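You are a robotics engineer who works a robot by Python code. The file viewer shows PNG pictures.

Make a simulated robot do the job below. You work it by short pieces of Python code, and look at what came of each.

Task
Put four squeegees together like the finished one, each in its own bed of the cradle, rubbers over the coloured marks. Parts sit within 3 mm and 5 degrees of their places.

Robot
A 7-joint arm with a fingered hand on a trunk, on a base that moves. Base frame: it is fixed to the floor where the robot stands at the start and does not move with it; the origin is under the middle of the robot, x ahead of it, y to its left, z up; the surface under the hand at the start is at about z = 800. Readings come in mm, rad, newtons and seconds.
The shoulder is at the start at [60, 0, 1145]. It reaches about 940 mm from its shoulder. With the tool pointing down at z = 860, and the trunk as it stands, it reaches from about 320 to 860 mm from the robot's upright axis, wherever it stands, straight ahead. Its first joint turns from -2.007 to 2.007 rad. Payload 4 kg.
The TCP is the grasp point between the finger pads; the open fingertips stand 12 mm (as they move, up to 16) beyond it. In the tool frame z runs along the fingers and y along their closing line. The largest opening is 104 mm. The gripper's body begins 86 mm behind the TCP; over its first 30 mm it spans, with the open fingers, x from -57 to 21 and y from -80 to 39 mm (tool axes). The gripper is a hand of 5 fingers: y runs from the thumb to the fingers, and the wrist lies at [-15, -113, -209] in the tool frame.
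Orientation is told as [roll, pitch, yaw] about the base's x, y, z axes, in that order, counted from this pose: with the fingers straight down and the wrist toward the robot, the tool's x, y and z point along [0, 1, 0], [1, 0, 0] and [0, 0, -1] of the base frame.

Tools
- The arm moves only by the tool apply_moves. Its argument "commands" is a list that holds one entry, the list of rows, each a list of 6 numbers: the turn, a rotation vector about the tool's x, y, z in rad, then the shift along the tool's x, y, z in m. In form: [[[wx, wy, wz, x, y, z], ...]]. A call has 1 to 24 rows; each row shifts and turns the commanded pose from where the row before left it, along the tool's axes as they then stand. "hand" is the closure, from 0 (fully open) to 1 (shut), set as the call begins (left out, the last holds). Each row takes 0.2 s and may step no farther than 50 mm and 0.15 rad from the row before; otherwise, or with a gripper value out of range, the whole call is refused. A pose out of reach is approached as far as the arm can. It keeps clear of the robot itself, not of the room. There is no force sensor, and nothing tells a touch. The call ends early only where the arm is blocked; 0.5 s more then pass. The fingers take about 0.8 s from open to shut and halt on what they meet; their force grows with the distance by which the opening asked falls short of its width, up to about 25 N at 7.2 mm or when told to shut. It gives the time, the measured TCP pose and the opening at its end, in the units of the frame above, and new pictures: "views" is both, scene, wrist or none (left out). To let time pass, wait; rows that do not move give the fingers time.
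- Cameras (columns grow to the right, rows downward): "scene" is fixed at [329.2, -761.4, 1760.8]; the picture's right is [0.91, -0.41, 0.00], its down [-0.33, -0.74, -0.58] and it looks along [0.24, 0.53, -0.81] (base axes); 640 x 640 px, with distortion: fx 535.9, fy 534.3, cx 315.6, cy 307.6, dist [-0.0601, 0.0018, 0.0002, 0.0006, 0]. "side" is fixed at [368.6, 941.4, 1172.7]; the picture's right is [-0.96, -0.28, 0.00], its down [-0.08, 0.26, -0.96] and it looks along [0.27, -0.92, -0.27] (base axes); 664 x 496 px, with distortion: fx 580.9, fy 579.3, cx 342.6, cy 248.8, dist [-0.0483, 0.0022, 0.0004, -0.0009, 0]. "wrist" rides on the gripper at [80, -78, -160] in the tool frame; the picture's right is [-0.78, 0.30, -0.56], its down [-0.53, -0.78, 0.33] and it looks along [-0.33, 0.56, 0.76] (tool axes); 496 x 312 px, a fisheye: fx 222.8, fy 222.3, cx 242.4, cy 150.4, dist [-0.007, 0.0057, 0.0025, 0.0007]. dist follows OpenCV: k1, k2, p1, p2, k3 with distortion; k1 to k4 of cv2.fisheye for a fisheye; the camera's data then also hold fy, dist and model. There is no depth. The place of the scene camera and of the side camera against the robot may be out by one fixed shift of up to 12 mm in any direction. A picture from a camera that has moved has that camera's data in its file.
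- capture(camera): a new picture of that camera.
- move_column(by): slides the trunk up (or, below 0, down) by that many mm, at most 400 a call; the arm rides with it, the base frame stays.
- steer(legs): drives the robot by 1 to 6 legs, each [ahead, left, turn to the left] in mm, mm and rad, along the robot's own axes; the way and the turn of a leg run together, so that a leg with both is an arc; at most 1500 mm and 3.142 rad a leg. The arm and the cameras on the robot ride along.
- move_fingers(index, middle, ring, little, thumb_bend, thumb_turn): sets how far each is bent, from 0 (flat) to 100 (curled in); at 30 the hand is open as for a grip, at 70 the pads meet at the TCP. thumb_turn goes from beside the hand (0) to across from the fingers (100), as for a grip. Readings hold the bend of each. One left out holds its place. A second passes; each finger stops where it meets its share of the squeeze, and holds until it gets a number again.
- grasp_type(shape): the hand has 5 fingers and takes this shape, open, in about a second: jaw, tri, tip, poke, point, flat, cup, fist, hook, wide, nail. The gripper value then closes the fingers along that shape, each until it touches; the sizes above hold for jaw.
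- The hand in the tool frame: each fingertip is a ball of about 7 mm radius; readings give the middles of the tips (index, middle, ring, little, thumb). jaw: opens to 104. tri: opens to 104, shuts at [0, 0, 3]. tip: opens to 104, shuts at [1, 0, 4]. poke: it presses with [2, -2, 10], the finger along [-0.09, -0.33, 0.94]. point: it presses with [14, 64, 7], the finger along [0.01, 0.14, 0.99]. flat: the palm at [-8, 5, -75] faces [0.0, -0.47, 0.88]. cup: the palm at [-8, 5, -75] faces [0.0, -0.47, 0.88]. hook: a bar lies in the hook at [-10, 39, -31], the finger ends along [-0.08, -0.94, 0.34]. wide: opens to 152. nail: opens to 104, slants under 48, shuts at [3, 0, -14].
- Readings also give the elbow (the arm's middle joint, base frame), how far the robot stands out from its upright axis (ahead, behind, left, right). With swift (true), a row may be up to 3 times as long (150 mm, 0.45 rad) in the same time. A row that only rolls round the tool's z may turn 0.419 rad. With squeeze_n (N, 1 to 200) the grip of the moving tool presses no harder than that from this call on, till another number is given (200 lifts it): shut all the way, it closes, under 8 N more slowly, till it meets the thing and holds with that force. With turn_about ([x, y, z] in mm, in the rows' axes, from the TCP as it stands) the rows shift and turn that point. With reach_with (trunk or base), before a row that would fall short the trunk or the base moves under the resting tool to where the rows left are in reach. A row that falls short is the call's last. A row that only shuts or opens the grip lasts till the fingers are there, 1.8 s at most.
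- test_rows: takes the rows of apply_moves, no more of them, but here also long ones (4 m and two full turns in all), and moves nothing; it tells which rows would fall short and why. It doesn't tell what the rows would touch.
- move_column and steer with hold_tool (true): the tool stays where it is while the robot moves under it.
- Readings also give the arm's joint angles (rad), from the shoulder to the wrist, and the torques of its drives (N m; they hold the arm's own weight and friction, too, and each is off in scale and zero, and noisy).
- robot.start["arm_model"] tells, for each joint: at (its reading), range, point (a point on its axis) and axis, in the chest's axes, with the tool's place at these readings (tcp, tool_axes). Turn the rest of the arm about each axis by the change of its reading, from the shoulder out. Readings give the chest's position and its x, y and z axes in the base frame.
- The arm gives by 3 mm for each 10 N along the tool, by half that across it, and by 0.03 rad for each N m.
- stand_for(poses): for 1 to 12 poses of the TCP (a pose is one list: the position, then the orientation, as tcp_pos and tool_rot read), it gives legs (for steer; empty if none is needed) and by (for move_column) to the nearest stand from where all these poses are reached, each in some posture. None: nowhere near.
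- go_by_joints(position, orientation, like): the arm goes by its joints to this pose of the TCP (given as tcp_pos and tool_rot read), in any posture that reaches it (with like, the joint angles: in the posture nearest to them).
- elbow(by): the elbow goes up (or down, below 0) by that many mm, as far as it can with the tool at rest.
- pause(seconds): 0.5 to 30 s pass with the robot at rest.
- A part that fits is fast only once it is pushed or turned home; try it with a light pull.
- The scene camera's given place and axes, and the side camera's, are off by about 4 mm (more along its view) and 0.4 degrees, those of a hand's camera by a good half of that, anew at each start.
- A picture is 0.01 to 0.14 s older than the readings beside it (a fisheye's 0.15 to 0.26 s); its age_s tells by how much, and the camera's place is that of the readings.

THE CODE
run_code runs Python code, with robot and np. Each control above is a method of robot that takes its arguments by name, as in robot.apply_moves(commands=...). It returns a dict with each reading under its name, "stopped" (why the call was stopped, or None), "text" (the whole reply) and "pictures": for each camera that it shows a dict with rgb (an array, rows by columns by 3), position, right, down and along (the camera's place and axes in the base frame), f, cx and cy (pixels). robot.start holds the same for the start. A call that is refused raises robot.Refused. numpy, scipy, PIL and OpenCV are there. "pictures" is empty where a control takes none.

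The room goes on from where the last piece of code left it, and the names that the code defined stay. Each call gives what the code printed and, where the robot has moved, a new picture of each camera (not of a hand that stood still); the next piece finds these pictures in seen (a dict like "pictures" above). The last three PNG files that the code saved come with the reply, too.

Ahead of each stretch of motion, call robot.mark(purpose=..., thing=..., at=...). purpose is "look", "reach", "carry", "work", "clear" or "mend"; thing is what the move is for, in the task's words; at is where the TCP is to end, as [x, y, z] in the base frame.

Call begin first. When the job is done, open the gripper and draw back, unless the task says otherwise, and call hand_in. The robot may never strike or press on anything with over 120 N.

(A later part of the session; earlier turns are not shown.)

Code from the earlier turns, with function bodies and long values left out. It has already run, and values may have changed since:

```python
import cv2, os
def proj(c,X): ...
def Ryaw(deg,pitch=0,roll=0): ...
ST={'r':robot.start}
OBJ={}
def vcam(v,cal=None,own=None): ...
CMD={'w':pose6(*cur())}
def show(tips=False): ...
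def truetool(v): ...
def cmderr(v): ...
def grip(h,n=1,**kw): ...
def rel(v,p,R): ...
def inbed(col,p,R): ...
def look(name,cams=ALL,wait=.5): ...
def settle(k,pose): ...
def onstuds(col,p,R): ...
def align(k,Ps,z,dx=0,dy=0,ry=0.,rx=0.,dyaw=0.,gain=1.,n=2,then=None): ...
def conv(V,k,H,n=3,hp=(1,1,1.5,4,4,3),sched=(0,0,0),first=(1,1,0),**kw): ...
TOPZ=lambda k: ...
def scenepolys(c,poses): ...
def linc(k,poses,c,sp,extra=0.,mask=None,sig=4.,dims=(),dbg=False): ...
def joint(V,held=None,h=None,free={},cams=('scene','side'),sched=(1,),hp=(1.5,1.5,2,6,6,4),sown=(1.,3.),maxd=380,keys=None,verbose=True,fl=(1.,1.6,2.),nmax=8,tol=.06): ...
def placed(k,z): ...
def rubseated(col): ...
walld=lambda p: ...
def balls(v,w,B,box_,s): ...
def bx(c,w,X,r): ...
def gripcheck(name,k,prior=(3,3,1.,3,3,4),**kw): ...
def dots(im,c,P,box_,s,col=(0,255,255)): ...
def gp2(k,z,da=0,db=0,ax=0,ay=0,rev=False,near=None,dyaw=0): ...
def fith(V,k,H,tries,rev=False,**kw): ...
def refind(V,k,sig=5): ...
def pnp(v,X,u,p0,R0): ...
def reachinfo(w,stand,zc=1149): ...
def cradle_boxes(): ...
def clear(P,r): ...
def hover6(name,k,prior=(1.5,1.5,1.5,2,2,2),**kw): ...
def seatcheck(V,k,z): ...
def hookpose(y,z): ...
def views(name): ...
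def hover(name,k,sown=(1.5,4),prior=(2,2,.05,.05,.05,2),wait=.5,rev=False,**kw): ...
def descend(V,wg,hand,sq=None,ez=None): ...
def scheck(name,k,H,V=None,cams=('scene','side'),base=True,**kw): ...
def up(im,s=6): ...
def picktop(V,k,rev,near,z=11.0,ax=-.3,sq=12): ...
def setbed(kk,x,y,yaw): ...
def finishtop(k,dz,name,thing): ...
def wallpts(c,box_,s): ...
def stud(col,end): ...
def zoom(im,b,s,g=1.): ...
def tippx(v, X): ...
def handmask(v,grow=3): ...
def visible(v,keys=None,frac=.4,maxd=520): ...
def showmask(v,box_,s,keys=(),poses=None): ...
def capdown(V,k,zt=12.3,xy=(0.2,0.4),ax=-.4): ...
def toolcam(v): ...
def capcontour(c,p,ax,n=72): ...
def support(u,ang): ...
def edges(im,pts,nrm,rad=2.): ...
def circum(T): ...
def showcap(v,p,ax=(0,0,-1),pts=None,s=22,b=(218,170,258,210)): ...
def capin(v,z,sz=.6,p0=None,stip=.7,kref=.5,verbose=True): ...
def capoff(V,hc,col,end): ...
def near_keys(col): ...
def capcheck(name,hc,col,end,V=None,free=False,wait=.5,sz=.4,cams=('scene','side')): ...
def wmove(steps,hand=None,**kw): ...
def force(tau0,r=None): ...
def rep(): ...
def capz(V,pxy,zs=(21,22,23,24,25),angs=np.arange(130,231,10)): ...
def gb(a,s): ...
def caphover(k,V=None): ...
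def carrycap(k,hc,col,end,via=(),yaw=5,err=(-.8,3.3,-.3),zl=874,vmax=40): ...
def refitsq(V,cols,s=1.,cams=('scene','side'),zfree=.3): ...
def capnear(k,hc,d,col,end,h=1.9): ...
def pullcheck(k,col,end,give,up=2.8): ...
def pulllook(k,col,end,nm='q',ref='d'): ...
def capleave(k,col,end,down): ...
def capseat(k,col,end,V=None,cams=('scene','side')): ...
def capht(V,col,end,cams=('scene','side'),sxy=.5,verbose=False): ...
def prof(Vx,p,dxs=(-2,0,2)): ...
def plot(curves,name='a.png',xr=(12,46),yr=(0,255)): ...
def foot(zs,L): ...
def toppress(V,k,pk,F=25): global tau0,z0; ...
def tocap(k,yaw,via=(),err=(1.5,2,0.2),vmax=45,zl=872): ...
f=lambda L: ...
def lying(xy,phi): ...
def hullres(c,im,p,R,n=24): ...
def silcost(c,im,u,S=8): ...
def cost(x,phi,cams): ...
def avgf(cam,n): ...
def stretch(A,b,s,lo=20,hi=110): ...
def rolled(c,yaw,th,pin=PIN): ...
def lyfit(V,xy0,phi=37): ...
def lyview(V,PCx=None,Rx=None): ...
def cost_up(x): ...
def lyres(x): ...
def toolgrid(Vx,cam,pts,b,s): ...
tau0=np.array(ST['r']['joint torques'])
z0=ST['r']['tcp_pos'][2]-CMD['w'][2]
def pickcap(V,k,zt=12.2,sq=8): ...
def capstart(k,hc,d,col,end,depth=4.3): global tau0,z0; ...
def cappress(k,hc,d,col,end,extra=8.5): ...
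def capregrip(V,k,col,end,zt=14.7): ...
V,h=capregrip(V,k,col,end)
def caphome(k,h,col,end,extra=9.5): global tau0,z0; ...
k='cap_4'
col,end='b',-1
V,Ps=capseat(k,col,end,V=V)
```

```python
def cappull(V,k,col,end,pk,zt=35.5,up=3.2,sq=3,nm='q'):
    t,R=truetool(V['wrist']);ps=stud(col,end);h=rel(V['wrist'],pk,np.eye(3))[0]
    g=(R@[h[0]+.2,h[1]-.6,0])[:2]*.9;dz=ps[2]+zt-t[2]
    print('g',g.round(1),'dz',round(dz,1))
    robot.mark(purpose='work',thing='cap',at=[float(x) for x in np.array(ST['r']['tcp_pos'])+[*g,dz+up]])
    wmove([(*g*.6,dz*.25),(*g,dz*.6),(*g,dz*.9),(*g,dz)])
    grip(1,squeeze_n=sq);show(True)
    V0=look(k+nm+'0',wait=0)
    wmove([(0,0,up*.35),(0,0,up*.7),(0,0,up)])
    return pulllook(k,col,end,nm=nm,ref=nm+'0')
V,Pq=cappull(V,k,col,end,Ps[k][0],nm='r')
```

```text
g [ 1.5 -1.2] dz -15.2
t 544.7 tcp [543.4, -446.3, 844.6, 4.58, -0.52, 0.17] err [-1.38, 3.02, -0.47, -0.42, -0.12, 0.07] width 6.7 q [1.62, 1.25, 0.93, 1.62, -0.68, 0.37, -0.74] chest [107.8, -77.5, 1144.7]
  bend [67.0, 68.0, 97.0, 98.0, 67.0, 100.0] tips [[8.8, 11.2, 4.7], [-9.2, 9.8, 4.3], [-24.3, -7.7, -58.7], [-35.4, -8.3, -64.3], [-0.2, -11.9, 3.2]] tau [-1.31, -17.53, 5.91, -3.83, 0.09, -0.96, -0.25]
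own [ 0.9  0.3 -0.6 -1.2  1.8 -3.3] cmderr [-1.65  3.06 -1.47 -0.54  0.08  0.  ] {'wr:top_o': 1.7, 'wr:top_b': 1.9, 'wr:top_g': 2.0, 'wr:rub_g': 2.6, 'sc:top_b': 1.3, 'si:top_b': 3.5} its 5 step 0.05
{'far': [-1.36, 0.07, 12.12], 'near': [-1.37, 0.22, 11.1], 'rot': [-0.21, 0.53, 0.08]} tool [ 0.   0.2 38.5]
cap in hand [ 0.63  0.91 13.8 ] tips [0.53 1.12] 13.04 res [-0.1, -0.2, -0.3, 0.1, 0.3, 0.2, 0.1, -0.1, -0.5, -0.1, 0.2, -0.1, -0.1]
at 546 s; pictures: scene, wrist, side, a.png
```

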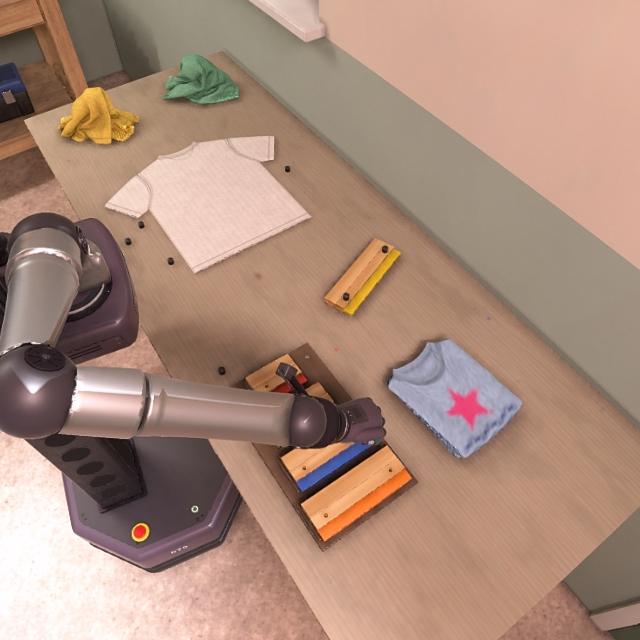

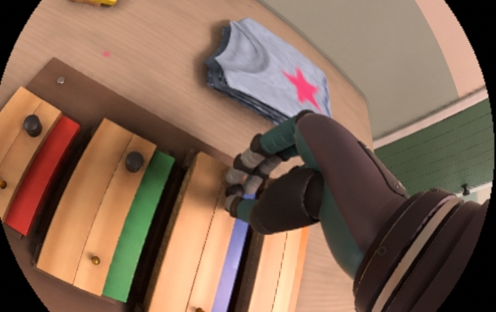

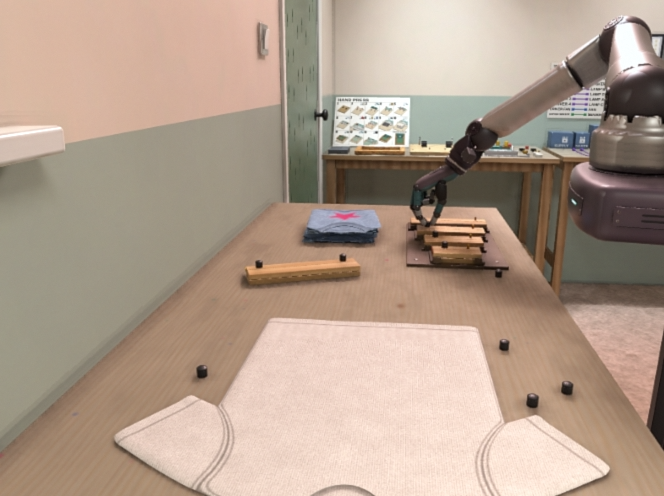

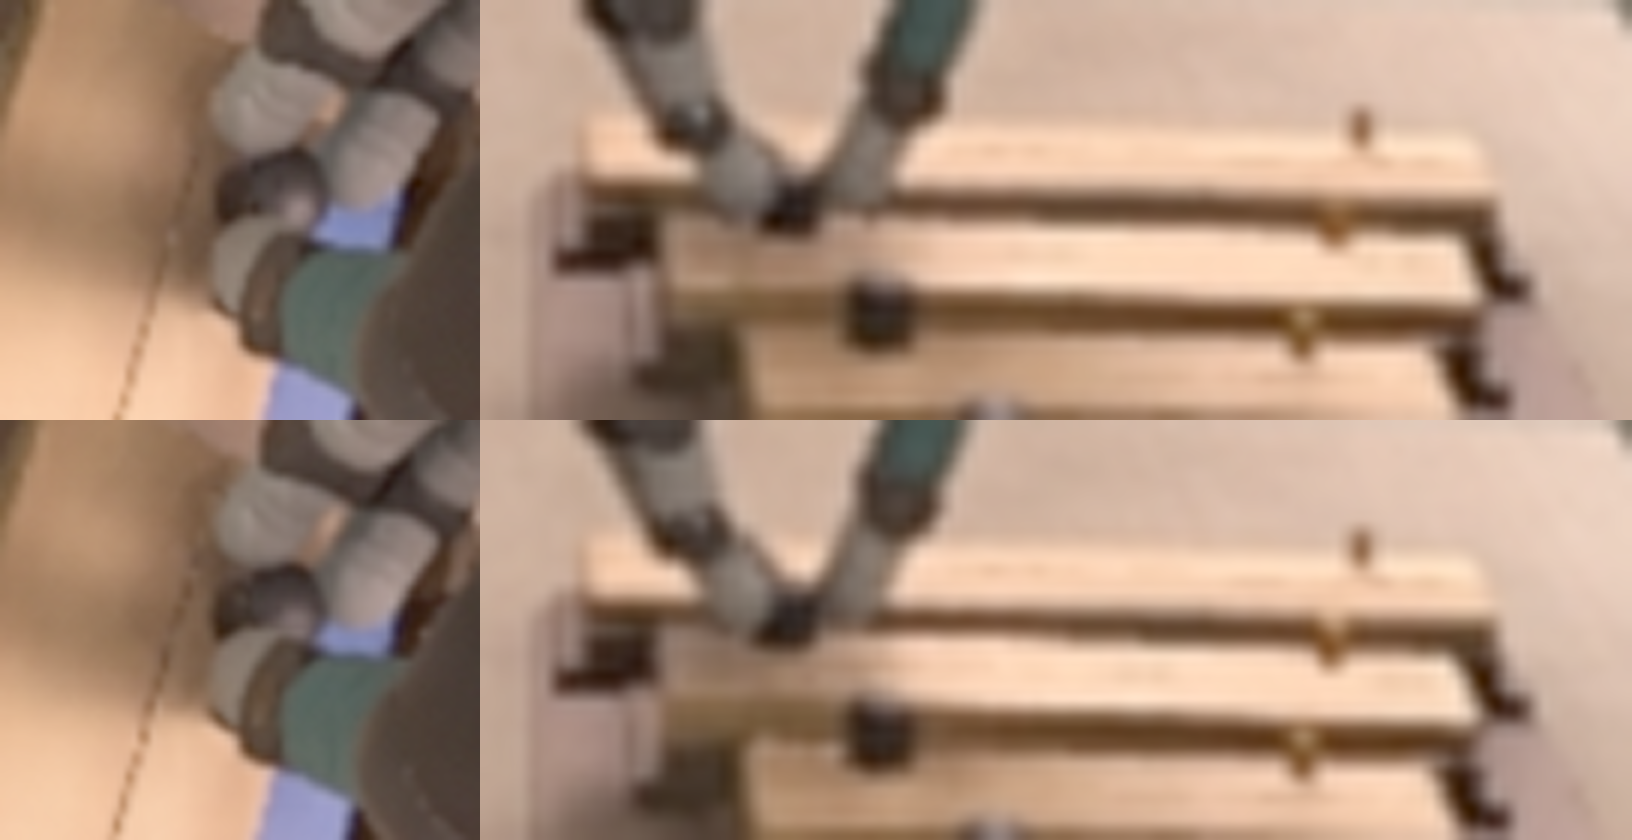

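```python
for n in ('r0','r'):
    Vx=views(k+n);a='top_b'
    Px=joint(Vx,free={a:[1,1,3,4,4,1]},sched=(2,1,0,0),nmax=14,keys=[j for j in near_keys(col) if j not in('rub_'+col,'base_'+col)])
    print(n,onstuds(col,*Px[a]),'tool',(truetool(Vx['wrist'])[0]-stud(col,end)).round(1));capin(Vx['wrist'],13,sz=1.5)
A=views(k+'r0')['side'];B=views(k+'r')['side']
ia=vcam(A)['rgb'].astype(float).mean(2);ib=vcam(B)['rgb'].astype(float).mean(2)
u=proj(vcam(A),OBJ['base_b']['p']+[0,0,25]).round().astype(int);print(u)
for x in range(u[0]-32,u[0]+34,8):
    print(x,np.round(ia[u[1]-5:u[1]+8,x-1:x+2].mean(1)).astype(int),np.round(ib[u[1]-5:u[1]+8,x-1:x+2].mean(1)).astype(int))
```

```text
own [ 1.7  0.8 -1.1 -3.4  4.2 -0.6] cmderr [-1.74  2.94 -0.58 -0.55  0.18 -0.05] {'wr:top_b': 1.6, 'wr:top_g': 1.5, 'wr:rub_g': 1.5, 'sc:top_b': 1.0, 'si:top_b': 3.4} its 8 step 0.04
r0 {'far': [-0.16, 0.33, 10.92], 'near': [-0.16, 0.26, 10.91], 'rot': [-0.24, 0.0, -0.04]} tool [-0.1  0.1 36.2]
cap in hand [ 0.15  0.56 13.36] tips [0.53 1.12] 13.04 res [-0.0, -0.2, -0.1, 0.1, 0.3, -0.1, -0.1, 0.2, 0.1, -0.0, -0.1, 0.1, 0.2]
own [ 0.9  0.4 -0.5 -2.8  2.5 -3.7] cmderr [-1.59  3.14 -1.36 -0.56  0.13 -0.08] {'wr:top_b': 2.0, 'wr:top_g': 0.7, 'wr:rub_g': 1.9, 'sc:top_b': 1.4, 'si:top_b': 3.1} its 7 step 0.04
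r {'far': [-1.41, 0.01, 12.28], 'near': [-1.42, 0.23, 10.98], 'rot': [-0.12, 0.68, 0.12]} tool [ 0.1  0.3 38.6]
cap in hand [ 0.65  0.89 13.76] tips [0.53 1.12] 13.04 res [-0.1, -0.2, -0.3, 0.1, 0.3, 0.2, 0.1, -0.1, -0.5, -0.1, 0.1, -0.1, -0.1]
[450 227]
418 [145  71  45  56  82  92  90  94  99  99  73  63  58] [145  68  49  76  89  87  88  91  92  78  70  65  58]
426 [ 83  59  45  28  18  45  89  97  99 100  69  59  59] [66 47 33 19 25 66 87 94 89 69 60 58 74]
434 [ 82  79  69  61 106 129 127 126 111  75  34  18  22] [ 90  76  55  70 134 141 128 134 113  71  34  19  22]
442 [188 131  63  53 110 185 193 191 196 187  90  48  50] [188 130  54  78 178 199 194 200 199 159  76  51  55]
450 [191 139  68  45  91 196 202 196 209 201 108  53  48] [191 139  66  62 135 201 209 206 209 195  91  45  47]
458 [191 145  73  46  85 185 209 208 208 203 140  64  42] [191 146  74  44  91 195 202 196 208 200 104  47  42]
466 [191 164  91  49  75 164 206 209 209 205 172  78  36] [190 163  91  46  83 184 208 207 207 201 148  65  34]
474 [192 180 116  69  63  98 160 194 204 206 184  85  43] [190 181 123  74  62 107 172 202 206 203 180  81  41]
482 [194 191 123  58  44  94 181 198 201 202 191 104  44] [194 190 122  57  43  85 166 190 202 206 192  99  43]
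at 546 s; pictures: none, as the robot has not moved
```

```python
V,Ps=capleave(k,col,end,3.0)
```

```text
t 549.7 tcp [544.5, -445.6, 862.5, 4.58, -0.52, 0.17] err [-0.28, 3.72, 0.23, -0.42, -0.12, 0.07] width 23.6 q [1.63, 1.21, 0.95, 1.63, -0.66, 0.39, -0.73] chest [107.9, -77.5, 1144.7]
own [ 0.   0.5 -1.  -1.7  6.2 -0.9] cmderr [-1.25  3.05 -0.91 -0.61  0.29  0.05] {'wr:top_o': 1.3, 'wr:top_b': 2.6, 'wr:top_g': 2.9, 'wr:rub_b': 0.7, 'wr:rub_g': 2.1, 'wr:base_b': 0.5, 'wr:cap_4': 2.5, 'sc:cap_4': 2.7, 'sc:top_b': 1.3, 'sc:base_b': 0.0, 'sc:rub_b': 2.2, 'si:cap_4': 2.0, 'si:top_b': 2.6, 'si:base_b': 0.0} its 16 step 0.15
cap foot over hole [0.46 0.81 0.65] over plate 22.55 [array([-0.02,  0.55, 10.86]), array([-0.04,  0.03, -0.01])] (array([ 1.22, -0.09, -0.  ]), array([ 0. , -0. ,  0.1]))
at 550 s; pictures: scene, wrist, side, a.png
```

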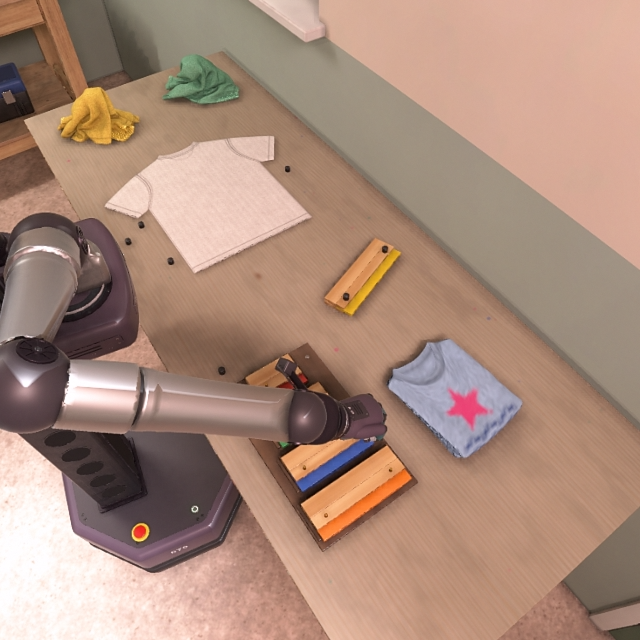

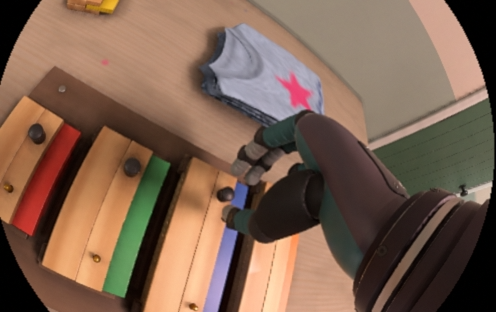

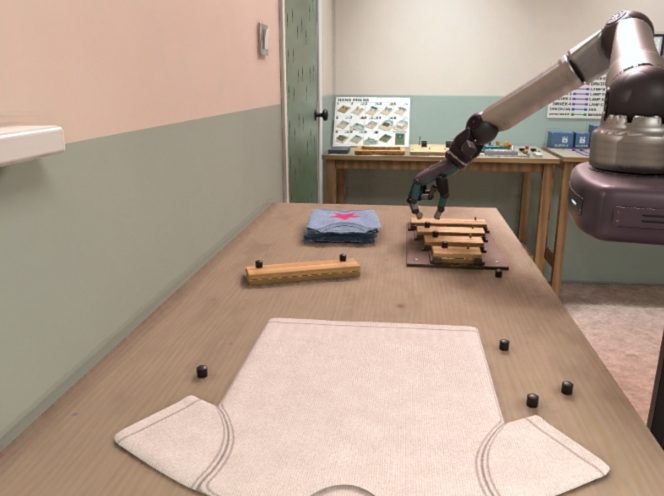

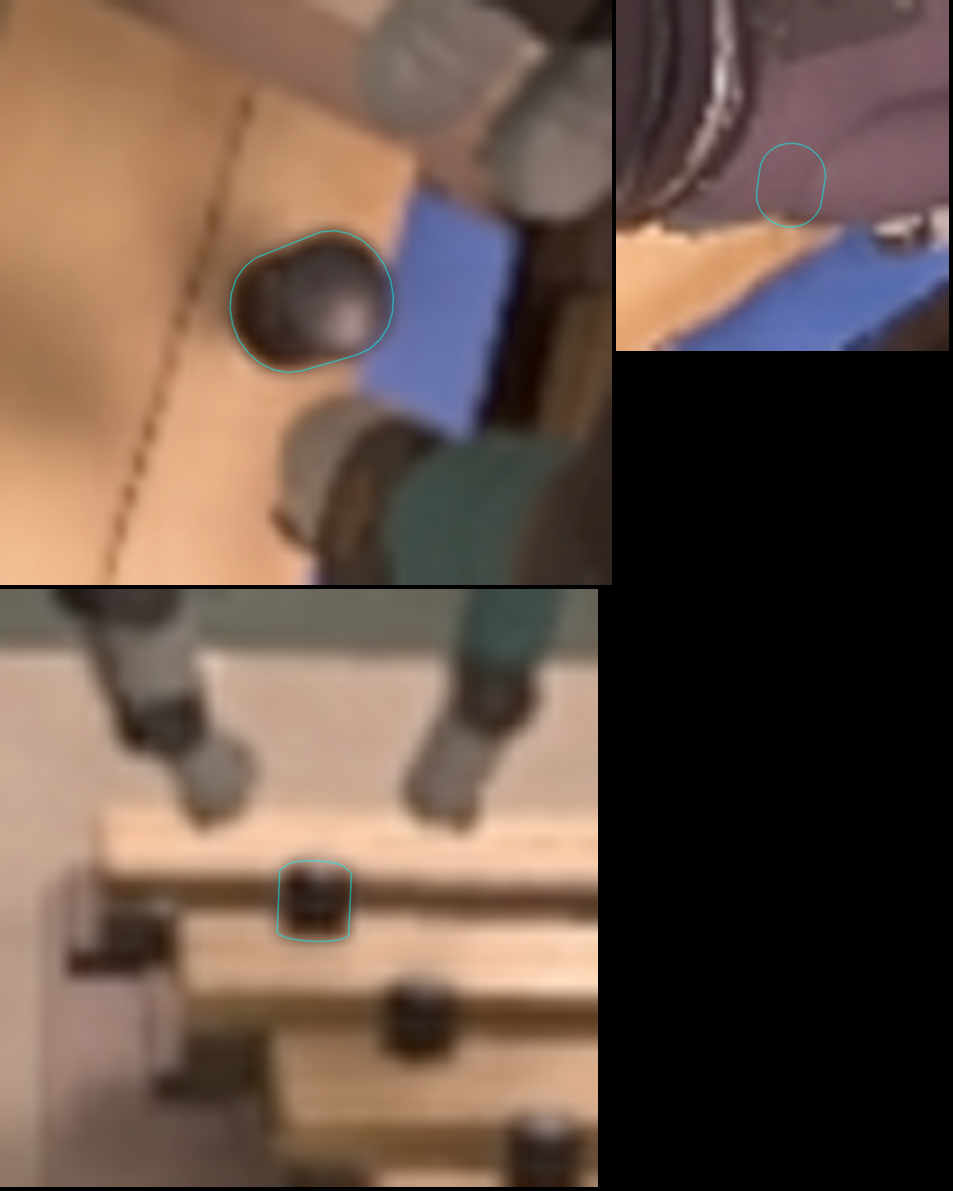

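```python
pb=OBJ['base_b'];dx=Ps['top_b'][1][:,0]
print(inbed('b',pb['p'],pb['R']))
p2=pb['p']-pb['R'][:,0]*1.0;print(inbed('b',p2,pb['R']));settle('base_b',(p2,pb['R']))
for j in ('cap_5','cap_0','cap_1','cap_2','cap_7'): print(j,OBJ[j]['p'].round(1))
k='cap_5';col,end='o',-1
V=tocap(k,30,via=[(640,-60,18)],err=(1.5,2,0.2))
```

```text
(array([ 1.22, -0.09,  0.  ]), array([0. , 0. , 0.1]))
(array([ 0.22, -0.09,  0.  ]), array([0. , 0. , 0.1]))
cap_5 [730.2 325.2 801.5]
cap_0 [313.5 281.1 801.5]
cap_1 [270.4 238.2 801.5]
cap_2 [349.7 131.9 801.5]
cap_7 [ 366.7 -200.7  801.5]
t 555.4 tcp [734.3, 324.4, 831.7, 29.39, -0.46, 0.29] err [5.55, 1.18, -0.06, -0.61, 0.04, 0.29] width 23.6 q [-0.69, 1.17, -0.14, 1.16, 0.24, 0.16, -0.05] chest [107.7, -74.1, 1143.9]
  bend [60.0, 59.0, 95.0, 96.0, 61.0, 100.0] tips [[9.4, 20.3, 4.3], [-9.0, 19.7, 4.6], [-24.7, -7.2, -54.8], [-36.3, -8.0, -61.8], [0.6, -21.3, 4.5]] tau [-1.21, -21.87, -2.13, -8.38, -0.09, -1.05, -0.33]
own [ 1.3  0.8 -1.   0.2 -0.4 -0.1] cmderr [ 4.35  0.79 -1.19 -0.76 -0.03  0.14] {'wr:cap_5': 0.9, 'sc:cap_5': 1.4, 'si:cap_5': 0.9} its 14 step 0.19
moved [-0.29  0.19  0.01] in tool [ 2.68 -2.32 29.09] [25.  24.7 24.4]
at 555 s; pictures: scene, wrist, side, a.png
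```

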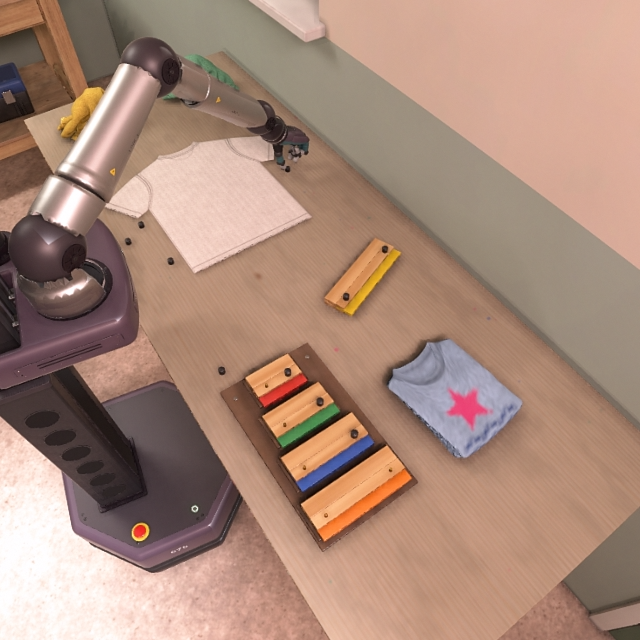

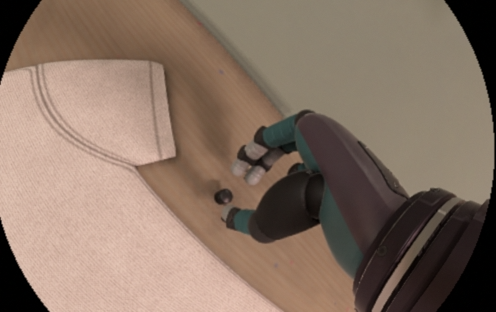

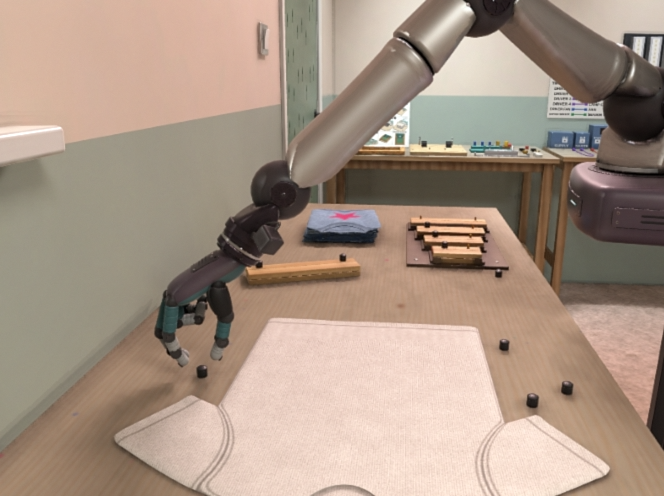

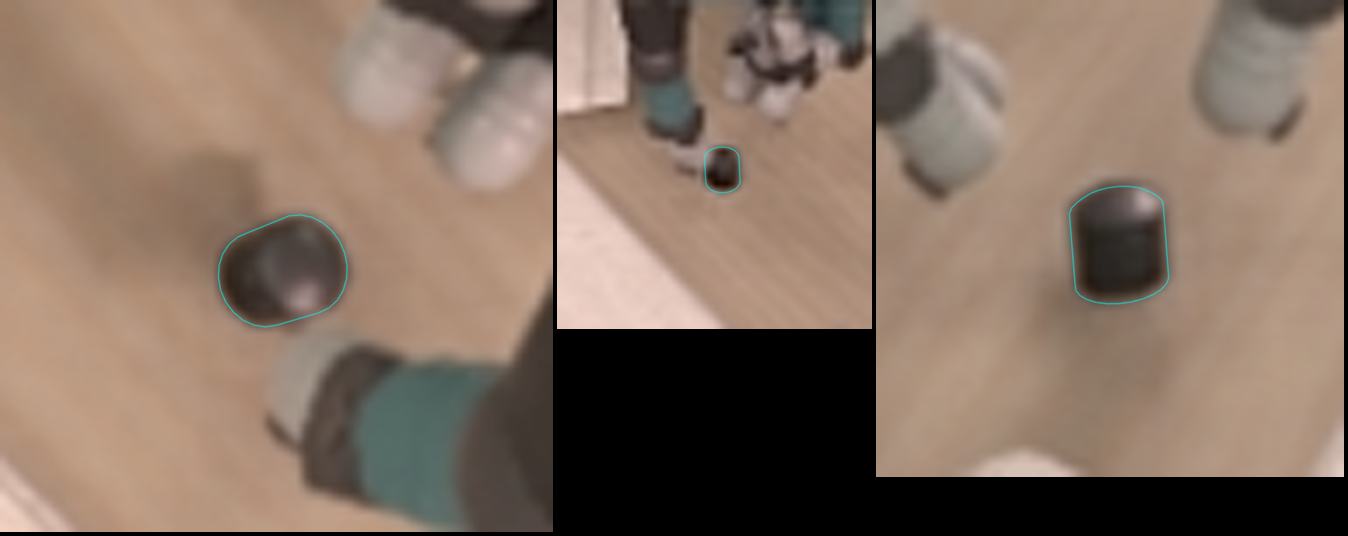

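```python
V,hc=pickcap(V,k)
```

```text
t 558.5 tcp [730.5, 324.6, 815.3, 29.34, 0.0, -0.11] err [5.53, 0.11, 0.45, -0.66, 0.07, 0.03] width 6.6 q [-0.7, 1.21, -0.16, 1.15, 0.24, 0.15, -0.04] chest [107.7, -74.1, 1143.9]
  bend [67.0, 67.0, 99.0, 100.0, 68.0, 100.0] tips [[8.2, 9.7, 3.6], [-8.9, 10.8, 4.1], [-24.3, -6.4, -60.7], [-35.6, -8.5, -67.5], [1.0, -10.8, 3.0]] tau [-0.99, -22.02, -2.15, -8.23, -0.15, -1.07, -0.31]
cap by reading [-2.41 -1.7  12.87]
cap in hand [-0.05  2.02 12.62] tips [-0.92  1.39] 12.34 res [0.3, 0.1, -0.2, -0.2, -0.2, -0.1, -0.0, 0.0, -0.1, -0.0, -0.2, -0.1, 0.0]
at 558 s; pictures: scene, wrist, side, b.png
```

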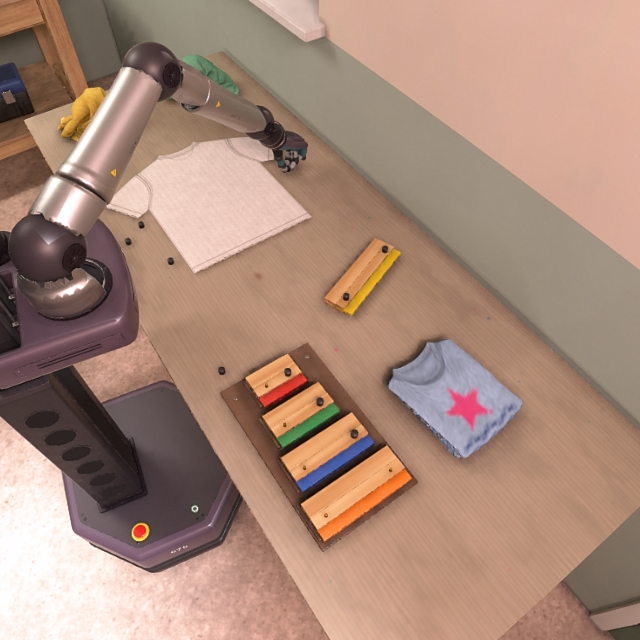

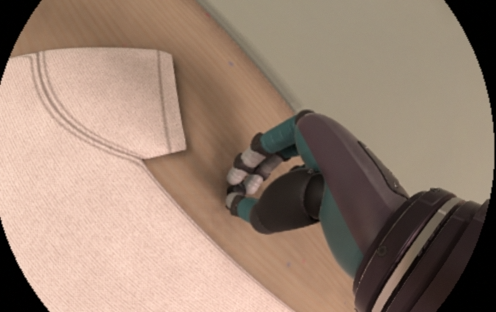

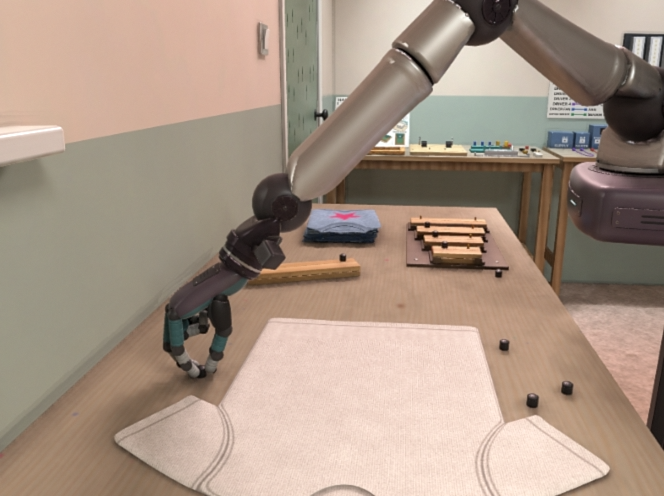

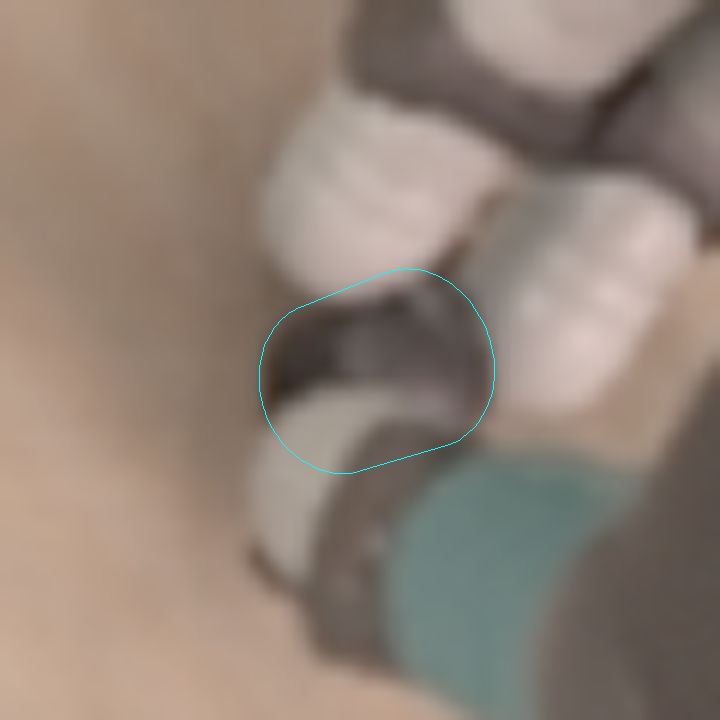

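```python
assert 10.3<hc[2]<12.9
V,hc,d=carrycap(k,hc,col,end,via=[(650,-80,15)],yaw=5,err=(-1.1,3.2,-.8))
```

```text
t 565.9 tcp [571.7, -532.4, 871.9, 4.53, -0.46, -0.11] err [-1.3, 2.0, 0.89, -0.47, -0.06, -0.21] width 6.2 q [1.55, 1.32, 0.99, 1.27, -0.55, 0.61, -0.92] chest [108.1, -77.8, 1144.7]
  bend [68.0, 67.0, 100.0, 100.0, 68.0, 100.0] tips [[9.3, 9.3, 4.3], [-8.9, 10.8, 4.1], [-24.4, -4.2, -64.7], [-37.1, -5.3, -69.8], [-0.1, -9.8, 3.7]] tau [-1.09, -19.35, 5.82, -5.08, 0.25, -0.69, -0.32]
cap in hand [-0.59  2.17 12.61] tips [-0.44  2.23] 12.04 res [0.0, 1.5, -0.0, -0.3, -0.2, 0.4, -0.1, 0.0, 0.1, 0.1, 0.1, 0.1, -0.2]
own [ 1.  -0.2  0.2 -4.2  3.1 -2.3] cmderr [-3.05  2.67 -0.01 -0.43  0.16 -0.51] {'wr:top_o': 2.1, 'wr:top_b': 2.5, 'wr:rub_b': 1.5, 'wr:rub_o': 1.2, 'wr:base_o': 0.7, 'sc:top_o': 1.9, 'sc:base_o': 0.1, 'si:top_o': 2.3, 'si:base_o': 0.1} its 14 step 0.2
top_o (array([ 0.63,  0.35, 11.3 ]), array([-0.15, -0.21, -0.01]))
base_o (array([0.68, 0.43, 0.  ]), array([0.  , 0.  , 0.09]))
cap over stud tip [-1.7  -0.92 18.81]
at 566 s; pictures: scene, wrist, side, a.png
```

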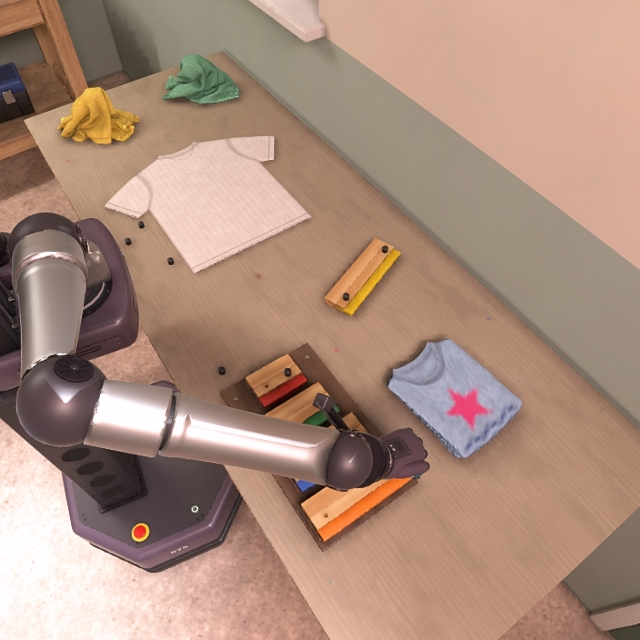

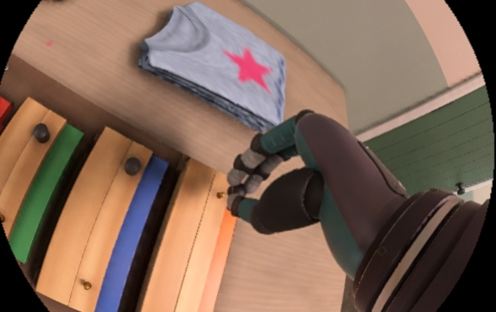

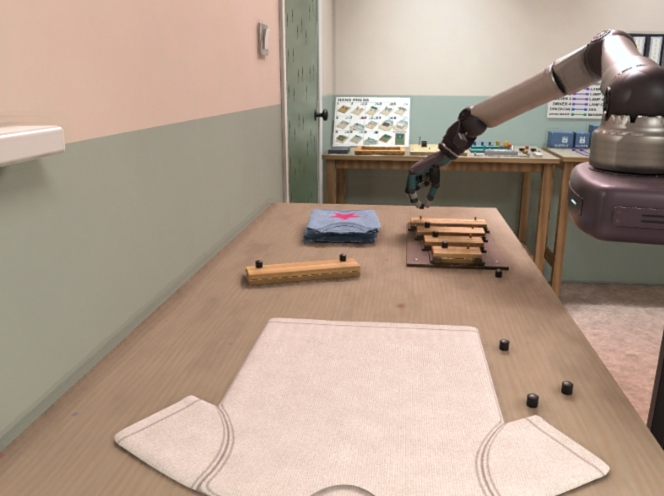

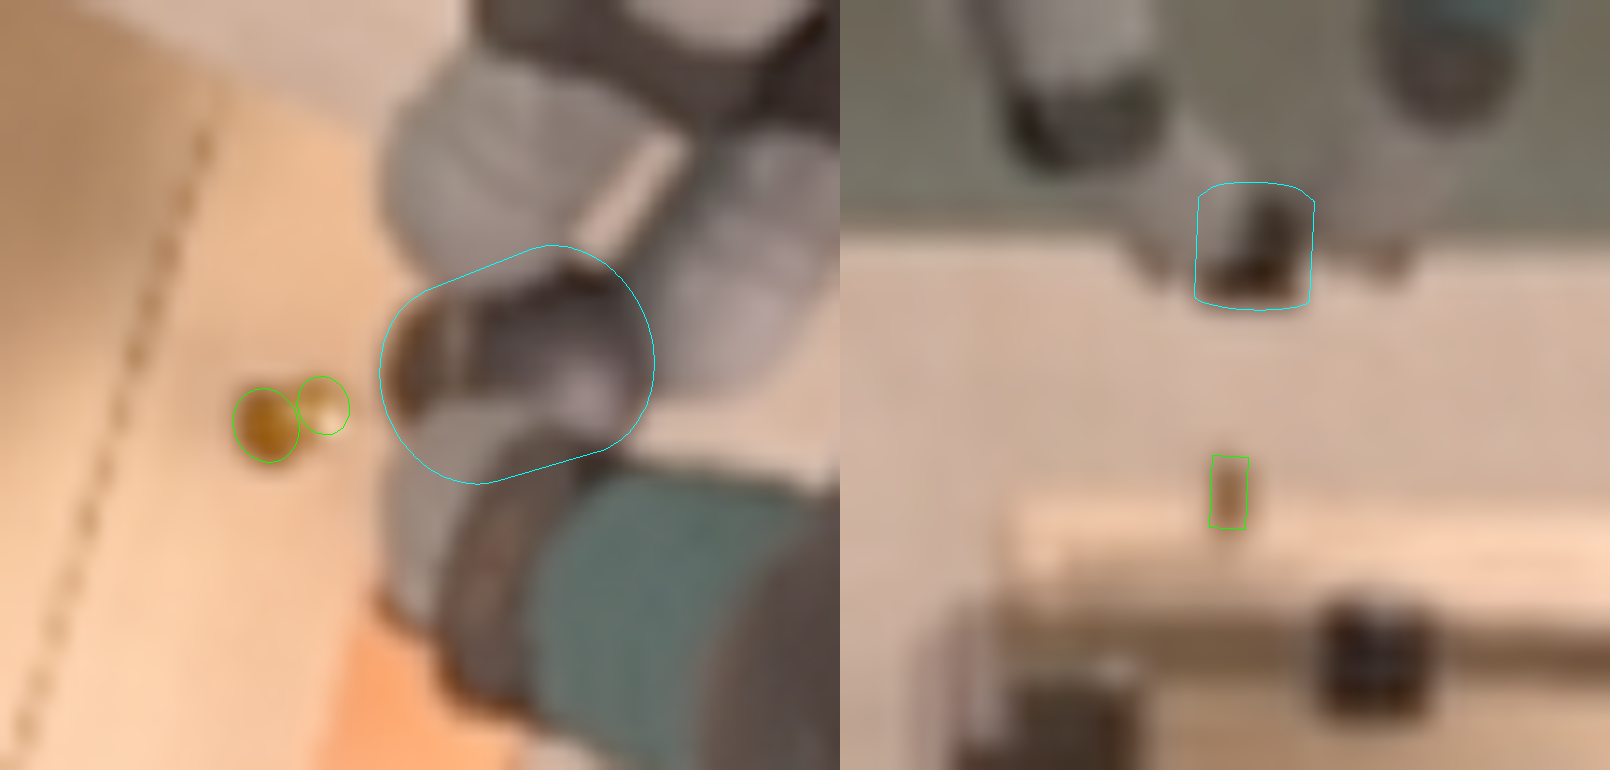

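```python
V,hc,d=capnear(k,hc,d,col,end)
```

```text
t 567.7 tcp [572.6, -531.4, 854.6, 4.53, -0.46, -0.11] err [-1.93, 2.17, 0.5, -0.47, -0.06, -0.21] width 6.2 q [1.54, 1.35, 0.98, 1.26, -0.56, 0.59, -0.93] chest [108.1, -77.8, 1144.7]
  bend [68.0, 67.0, 100.0, 100.0, 68.0, 100.0] tips [[9.3, 9.3, 4.3], [-8.9, 10.8, 4.1], [-24.4, -4.2, -64.7], [-37.1, -5.3, -69.8], [0.4, -9.8, 2.8]] tau [-1.2, -20.0, 5.87, -4.8, 0.23, -0.72, -0.31]
cap in hand [-0.43  1.84 12.67] tips [-0.45  2.22] 12.05 res [0.1, -0.0, 0.1, -0.2, 0.0, 0.1, -0.1, 0.2, 0.1, 1.9, -0.0, -0.0, 0.1]
own [-0.1 -1.7 -0.3 -4.1  7.6 -3. ] cmderr [-2.48  2.63 -0.35 -0.4   0.4  -0.43] {'wr:top_o': 1.9, 'wr:top_b': 2.7, 'wr:rub_b': 1.7, 'wr:rub_o': 1.6, 'wr:base_o': 2.2} its 5 step 0.0
cap over stud tip [0.01 0.02 1.49]
at 568 s; pictures: scene, wrist, side, a.png
```

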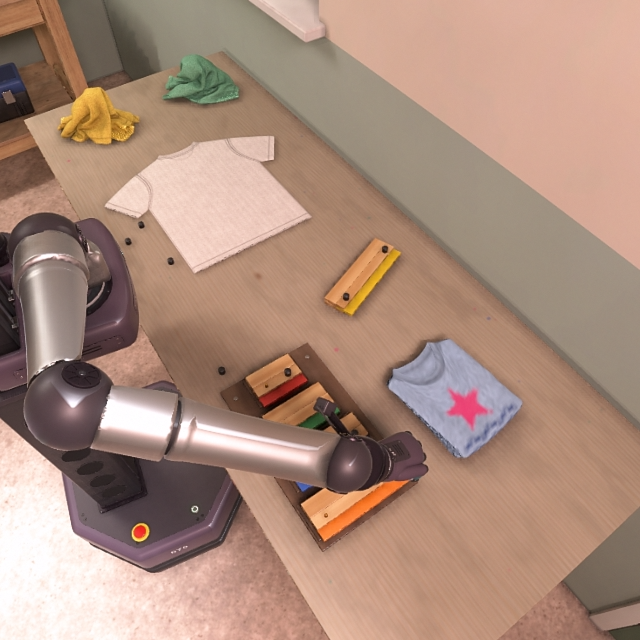

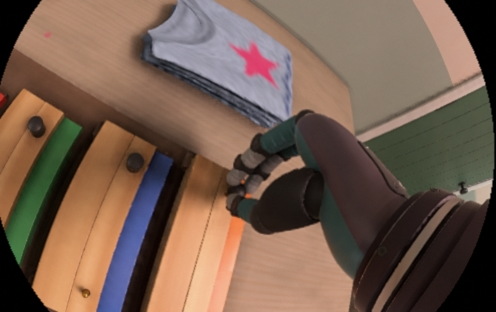

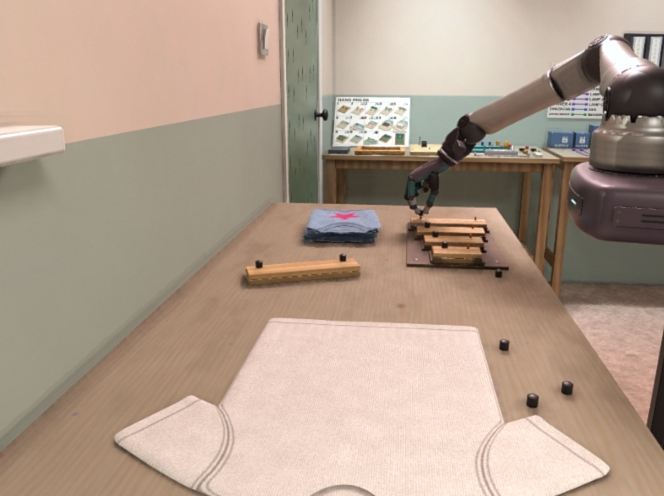

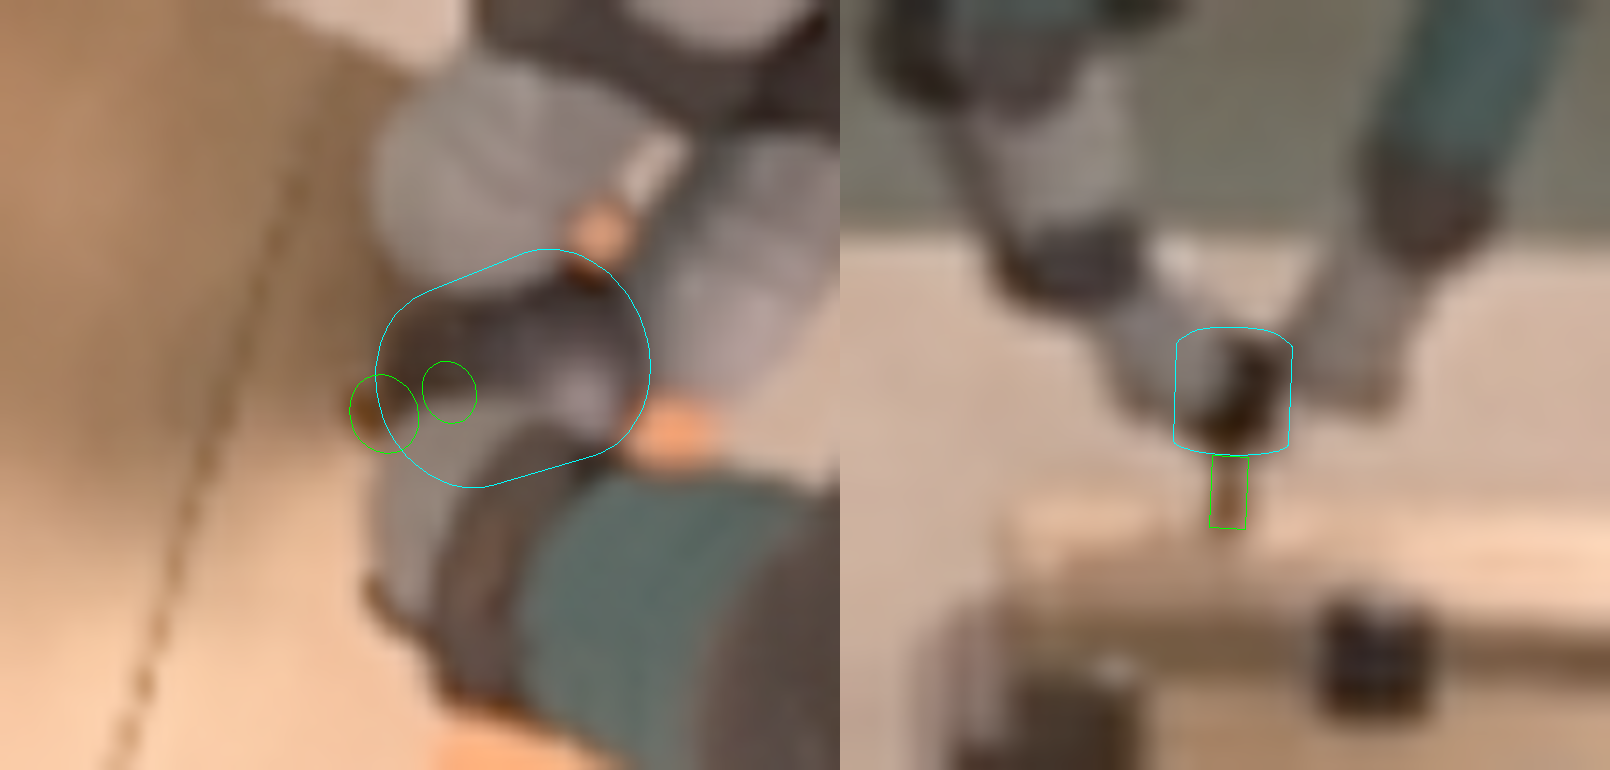

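```python
V,hc,d=capstart(k,hc,d,col,end,depth=5.5)
```

```text
t 569.6 tcp [573.3, -530.2, 847.9, 4.53, -0.46, -0.11] err [-1.23, 3.38, 0.79, -0.47, -0.06, -0.21] width 6.2 q [1.54, 1.36, 0.97, 1.26, -0.56, 0.58, -0.94] chest [108.1, -77.8, 1144.7]
  bend [69.0, 67.0, 100.0, 100.0, 68.0, 100.0] tips [[9.3, 9.3, 4.3], [-8.9, 10.8, 4.1], [-24.4, -4.2, -64.7], [-37.1, -5.3, -69.8], [0.4, -9.8, 2.8]] tau [-1.41, -19.45, 5.96, -4.54, 0.28, -0.7, -0.29]
cap in hand [-0.79  1.69 12.84] tips [-0.45  2.22] 12.05 res [-0.1, -0.2, 0.0, -0.2, 0.7, -0.1, -0.2, 0.0, -0.1, -0.1, 0.0, -0.0, -0.5]
own [-0.2 -0.9 -0.3 -4.1  4.3 -2.3] cmderr [-2.29  3.65  0.37 -0.36  0.26 -0.41] {'wr:top_o': 2.0, 'wr:top_b': 3.1, 'wr:rub_b': 1.8, 'wr:rub_o': 1.4, 'wr:base_o': 2.1} its 4 step 0.0
cap over stud tip [ 0.1   0.66 -4.94]
569.6 z 847.9 give 0.3 F [-0.5 -0.3  0.7] [[9.3, 9.3, 4.3], [-8.9, 10.8, 4.1], [0.4, -9.8, 2.8]]
in-hand change [-0.36 -0.15  0.17]
at 570 s; pictures: scene, wrist, side, a.png
```

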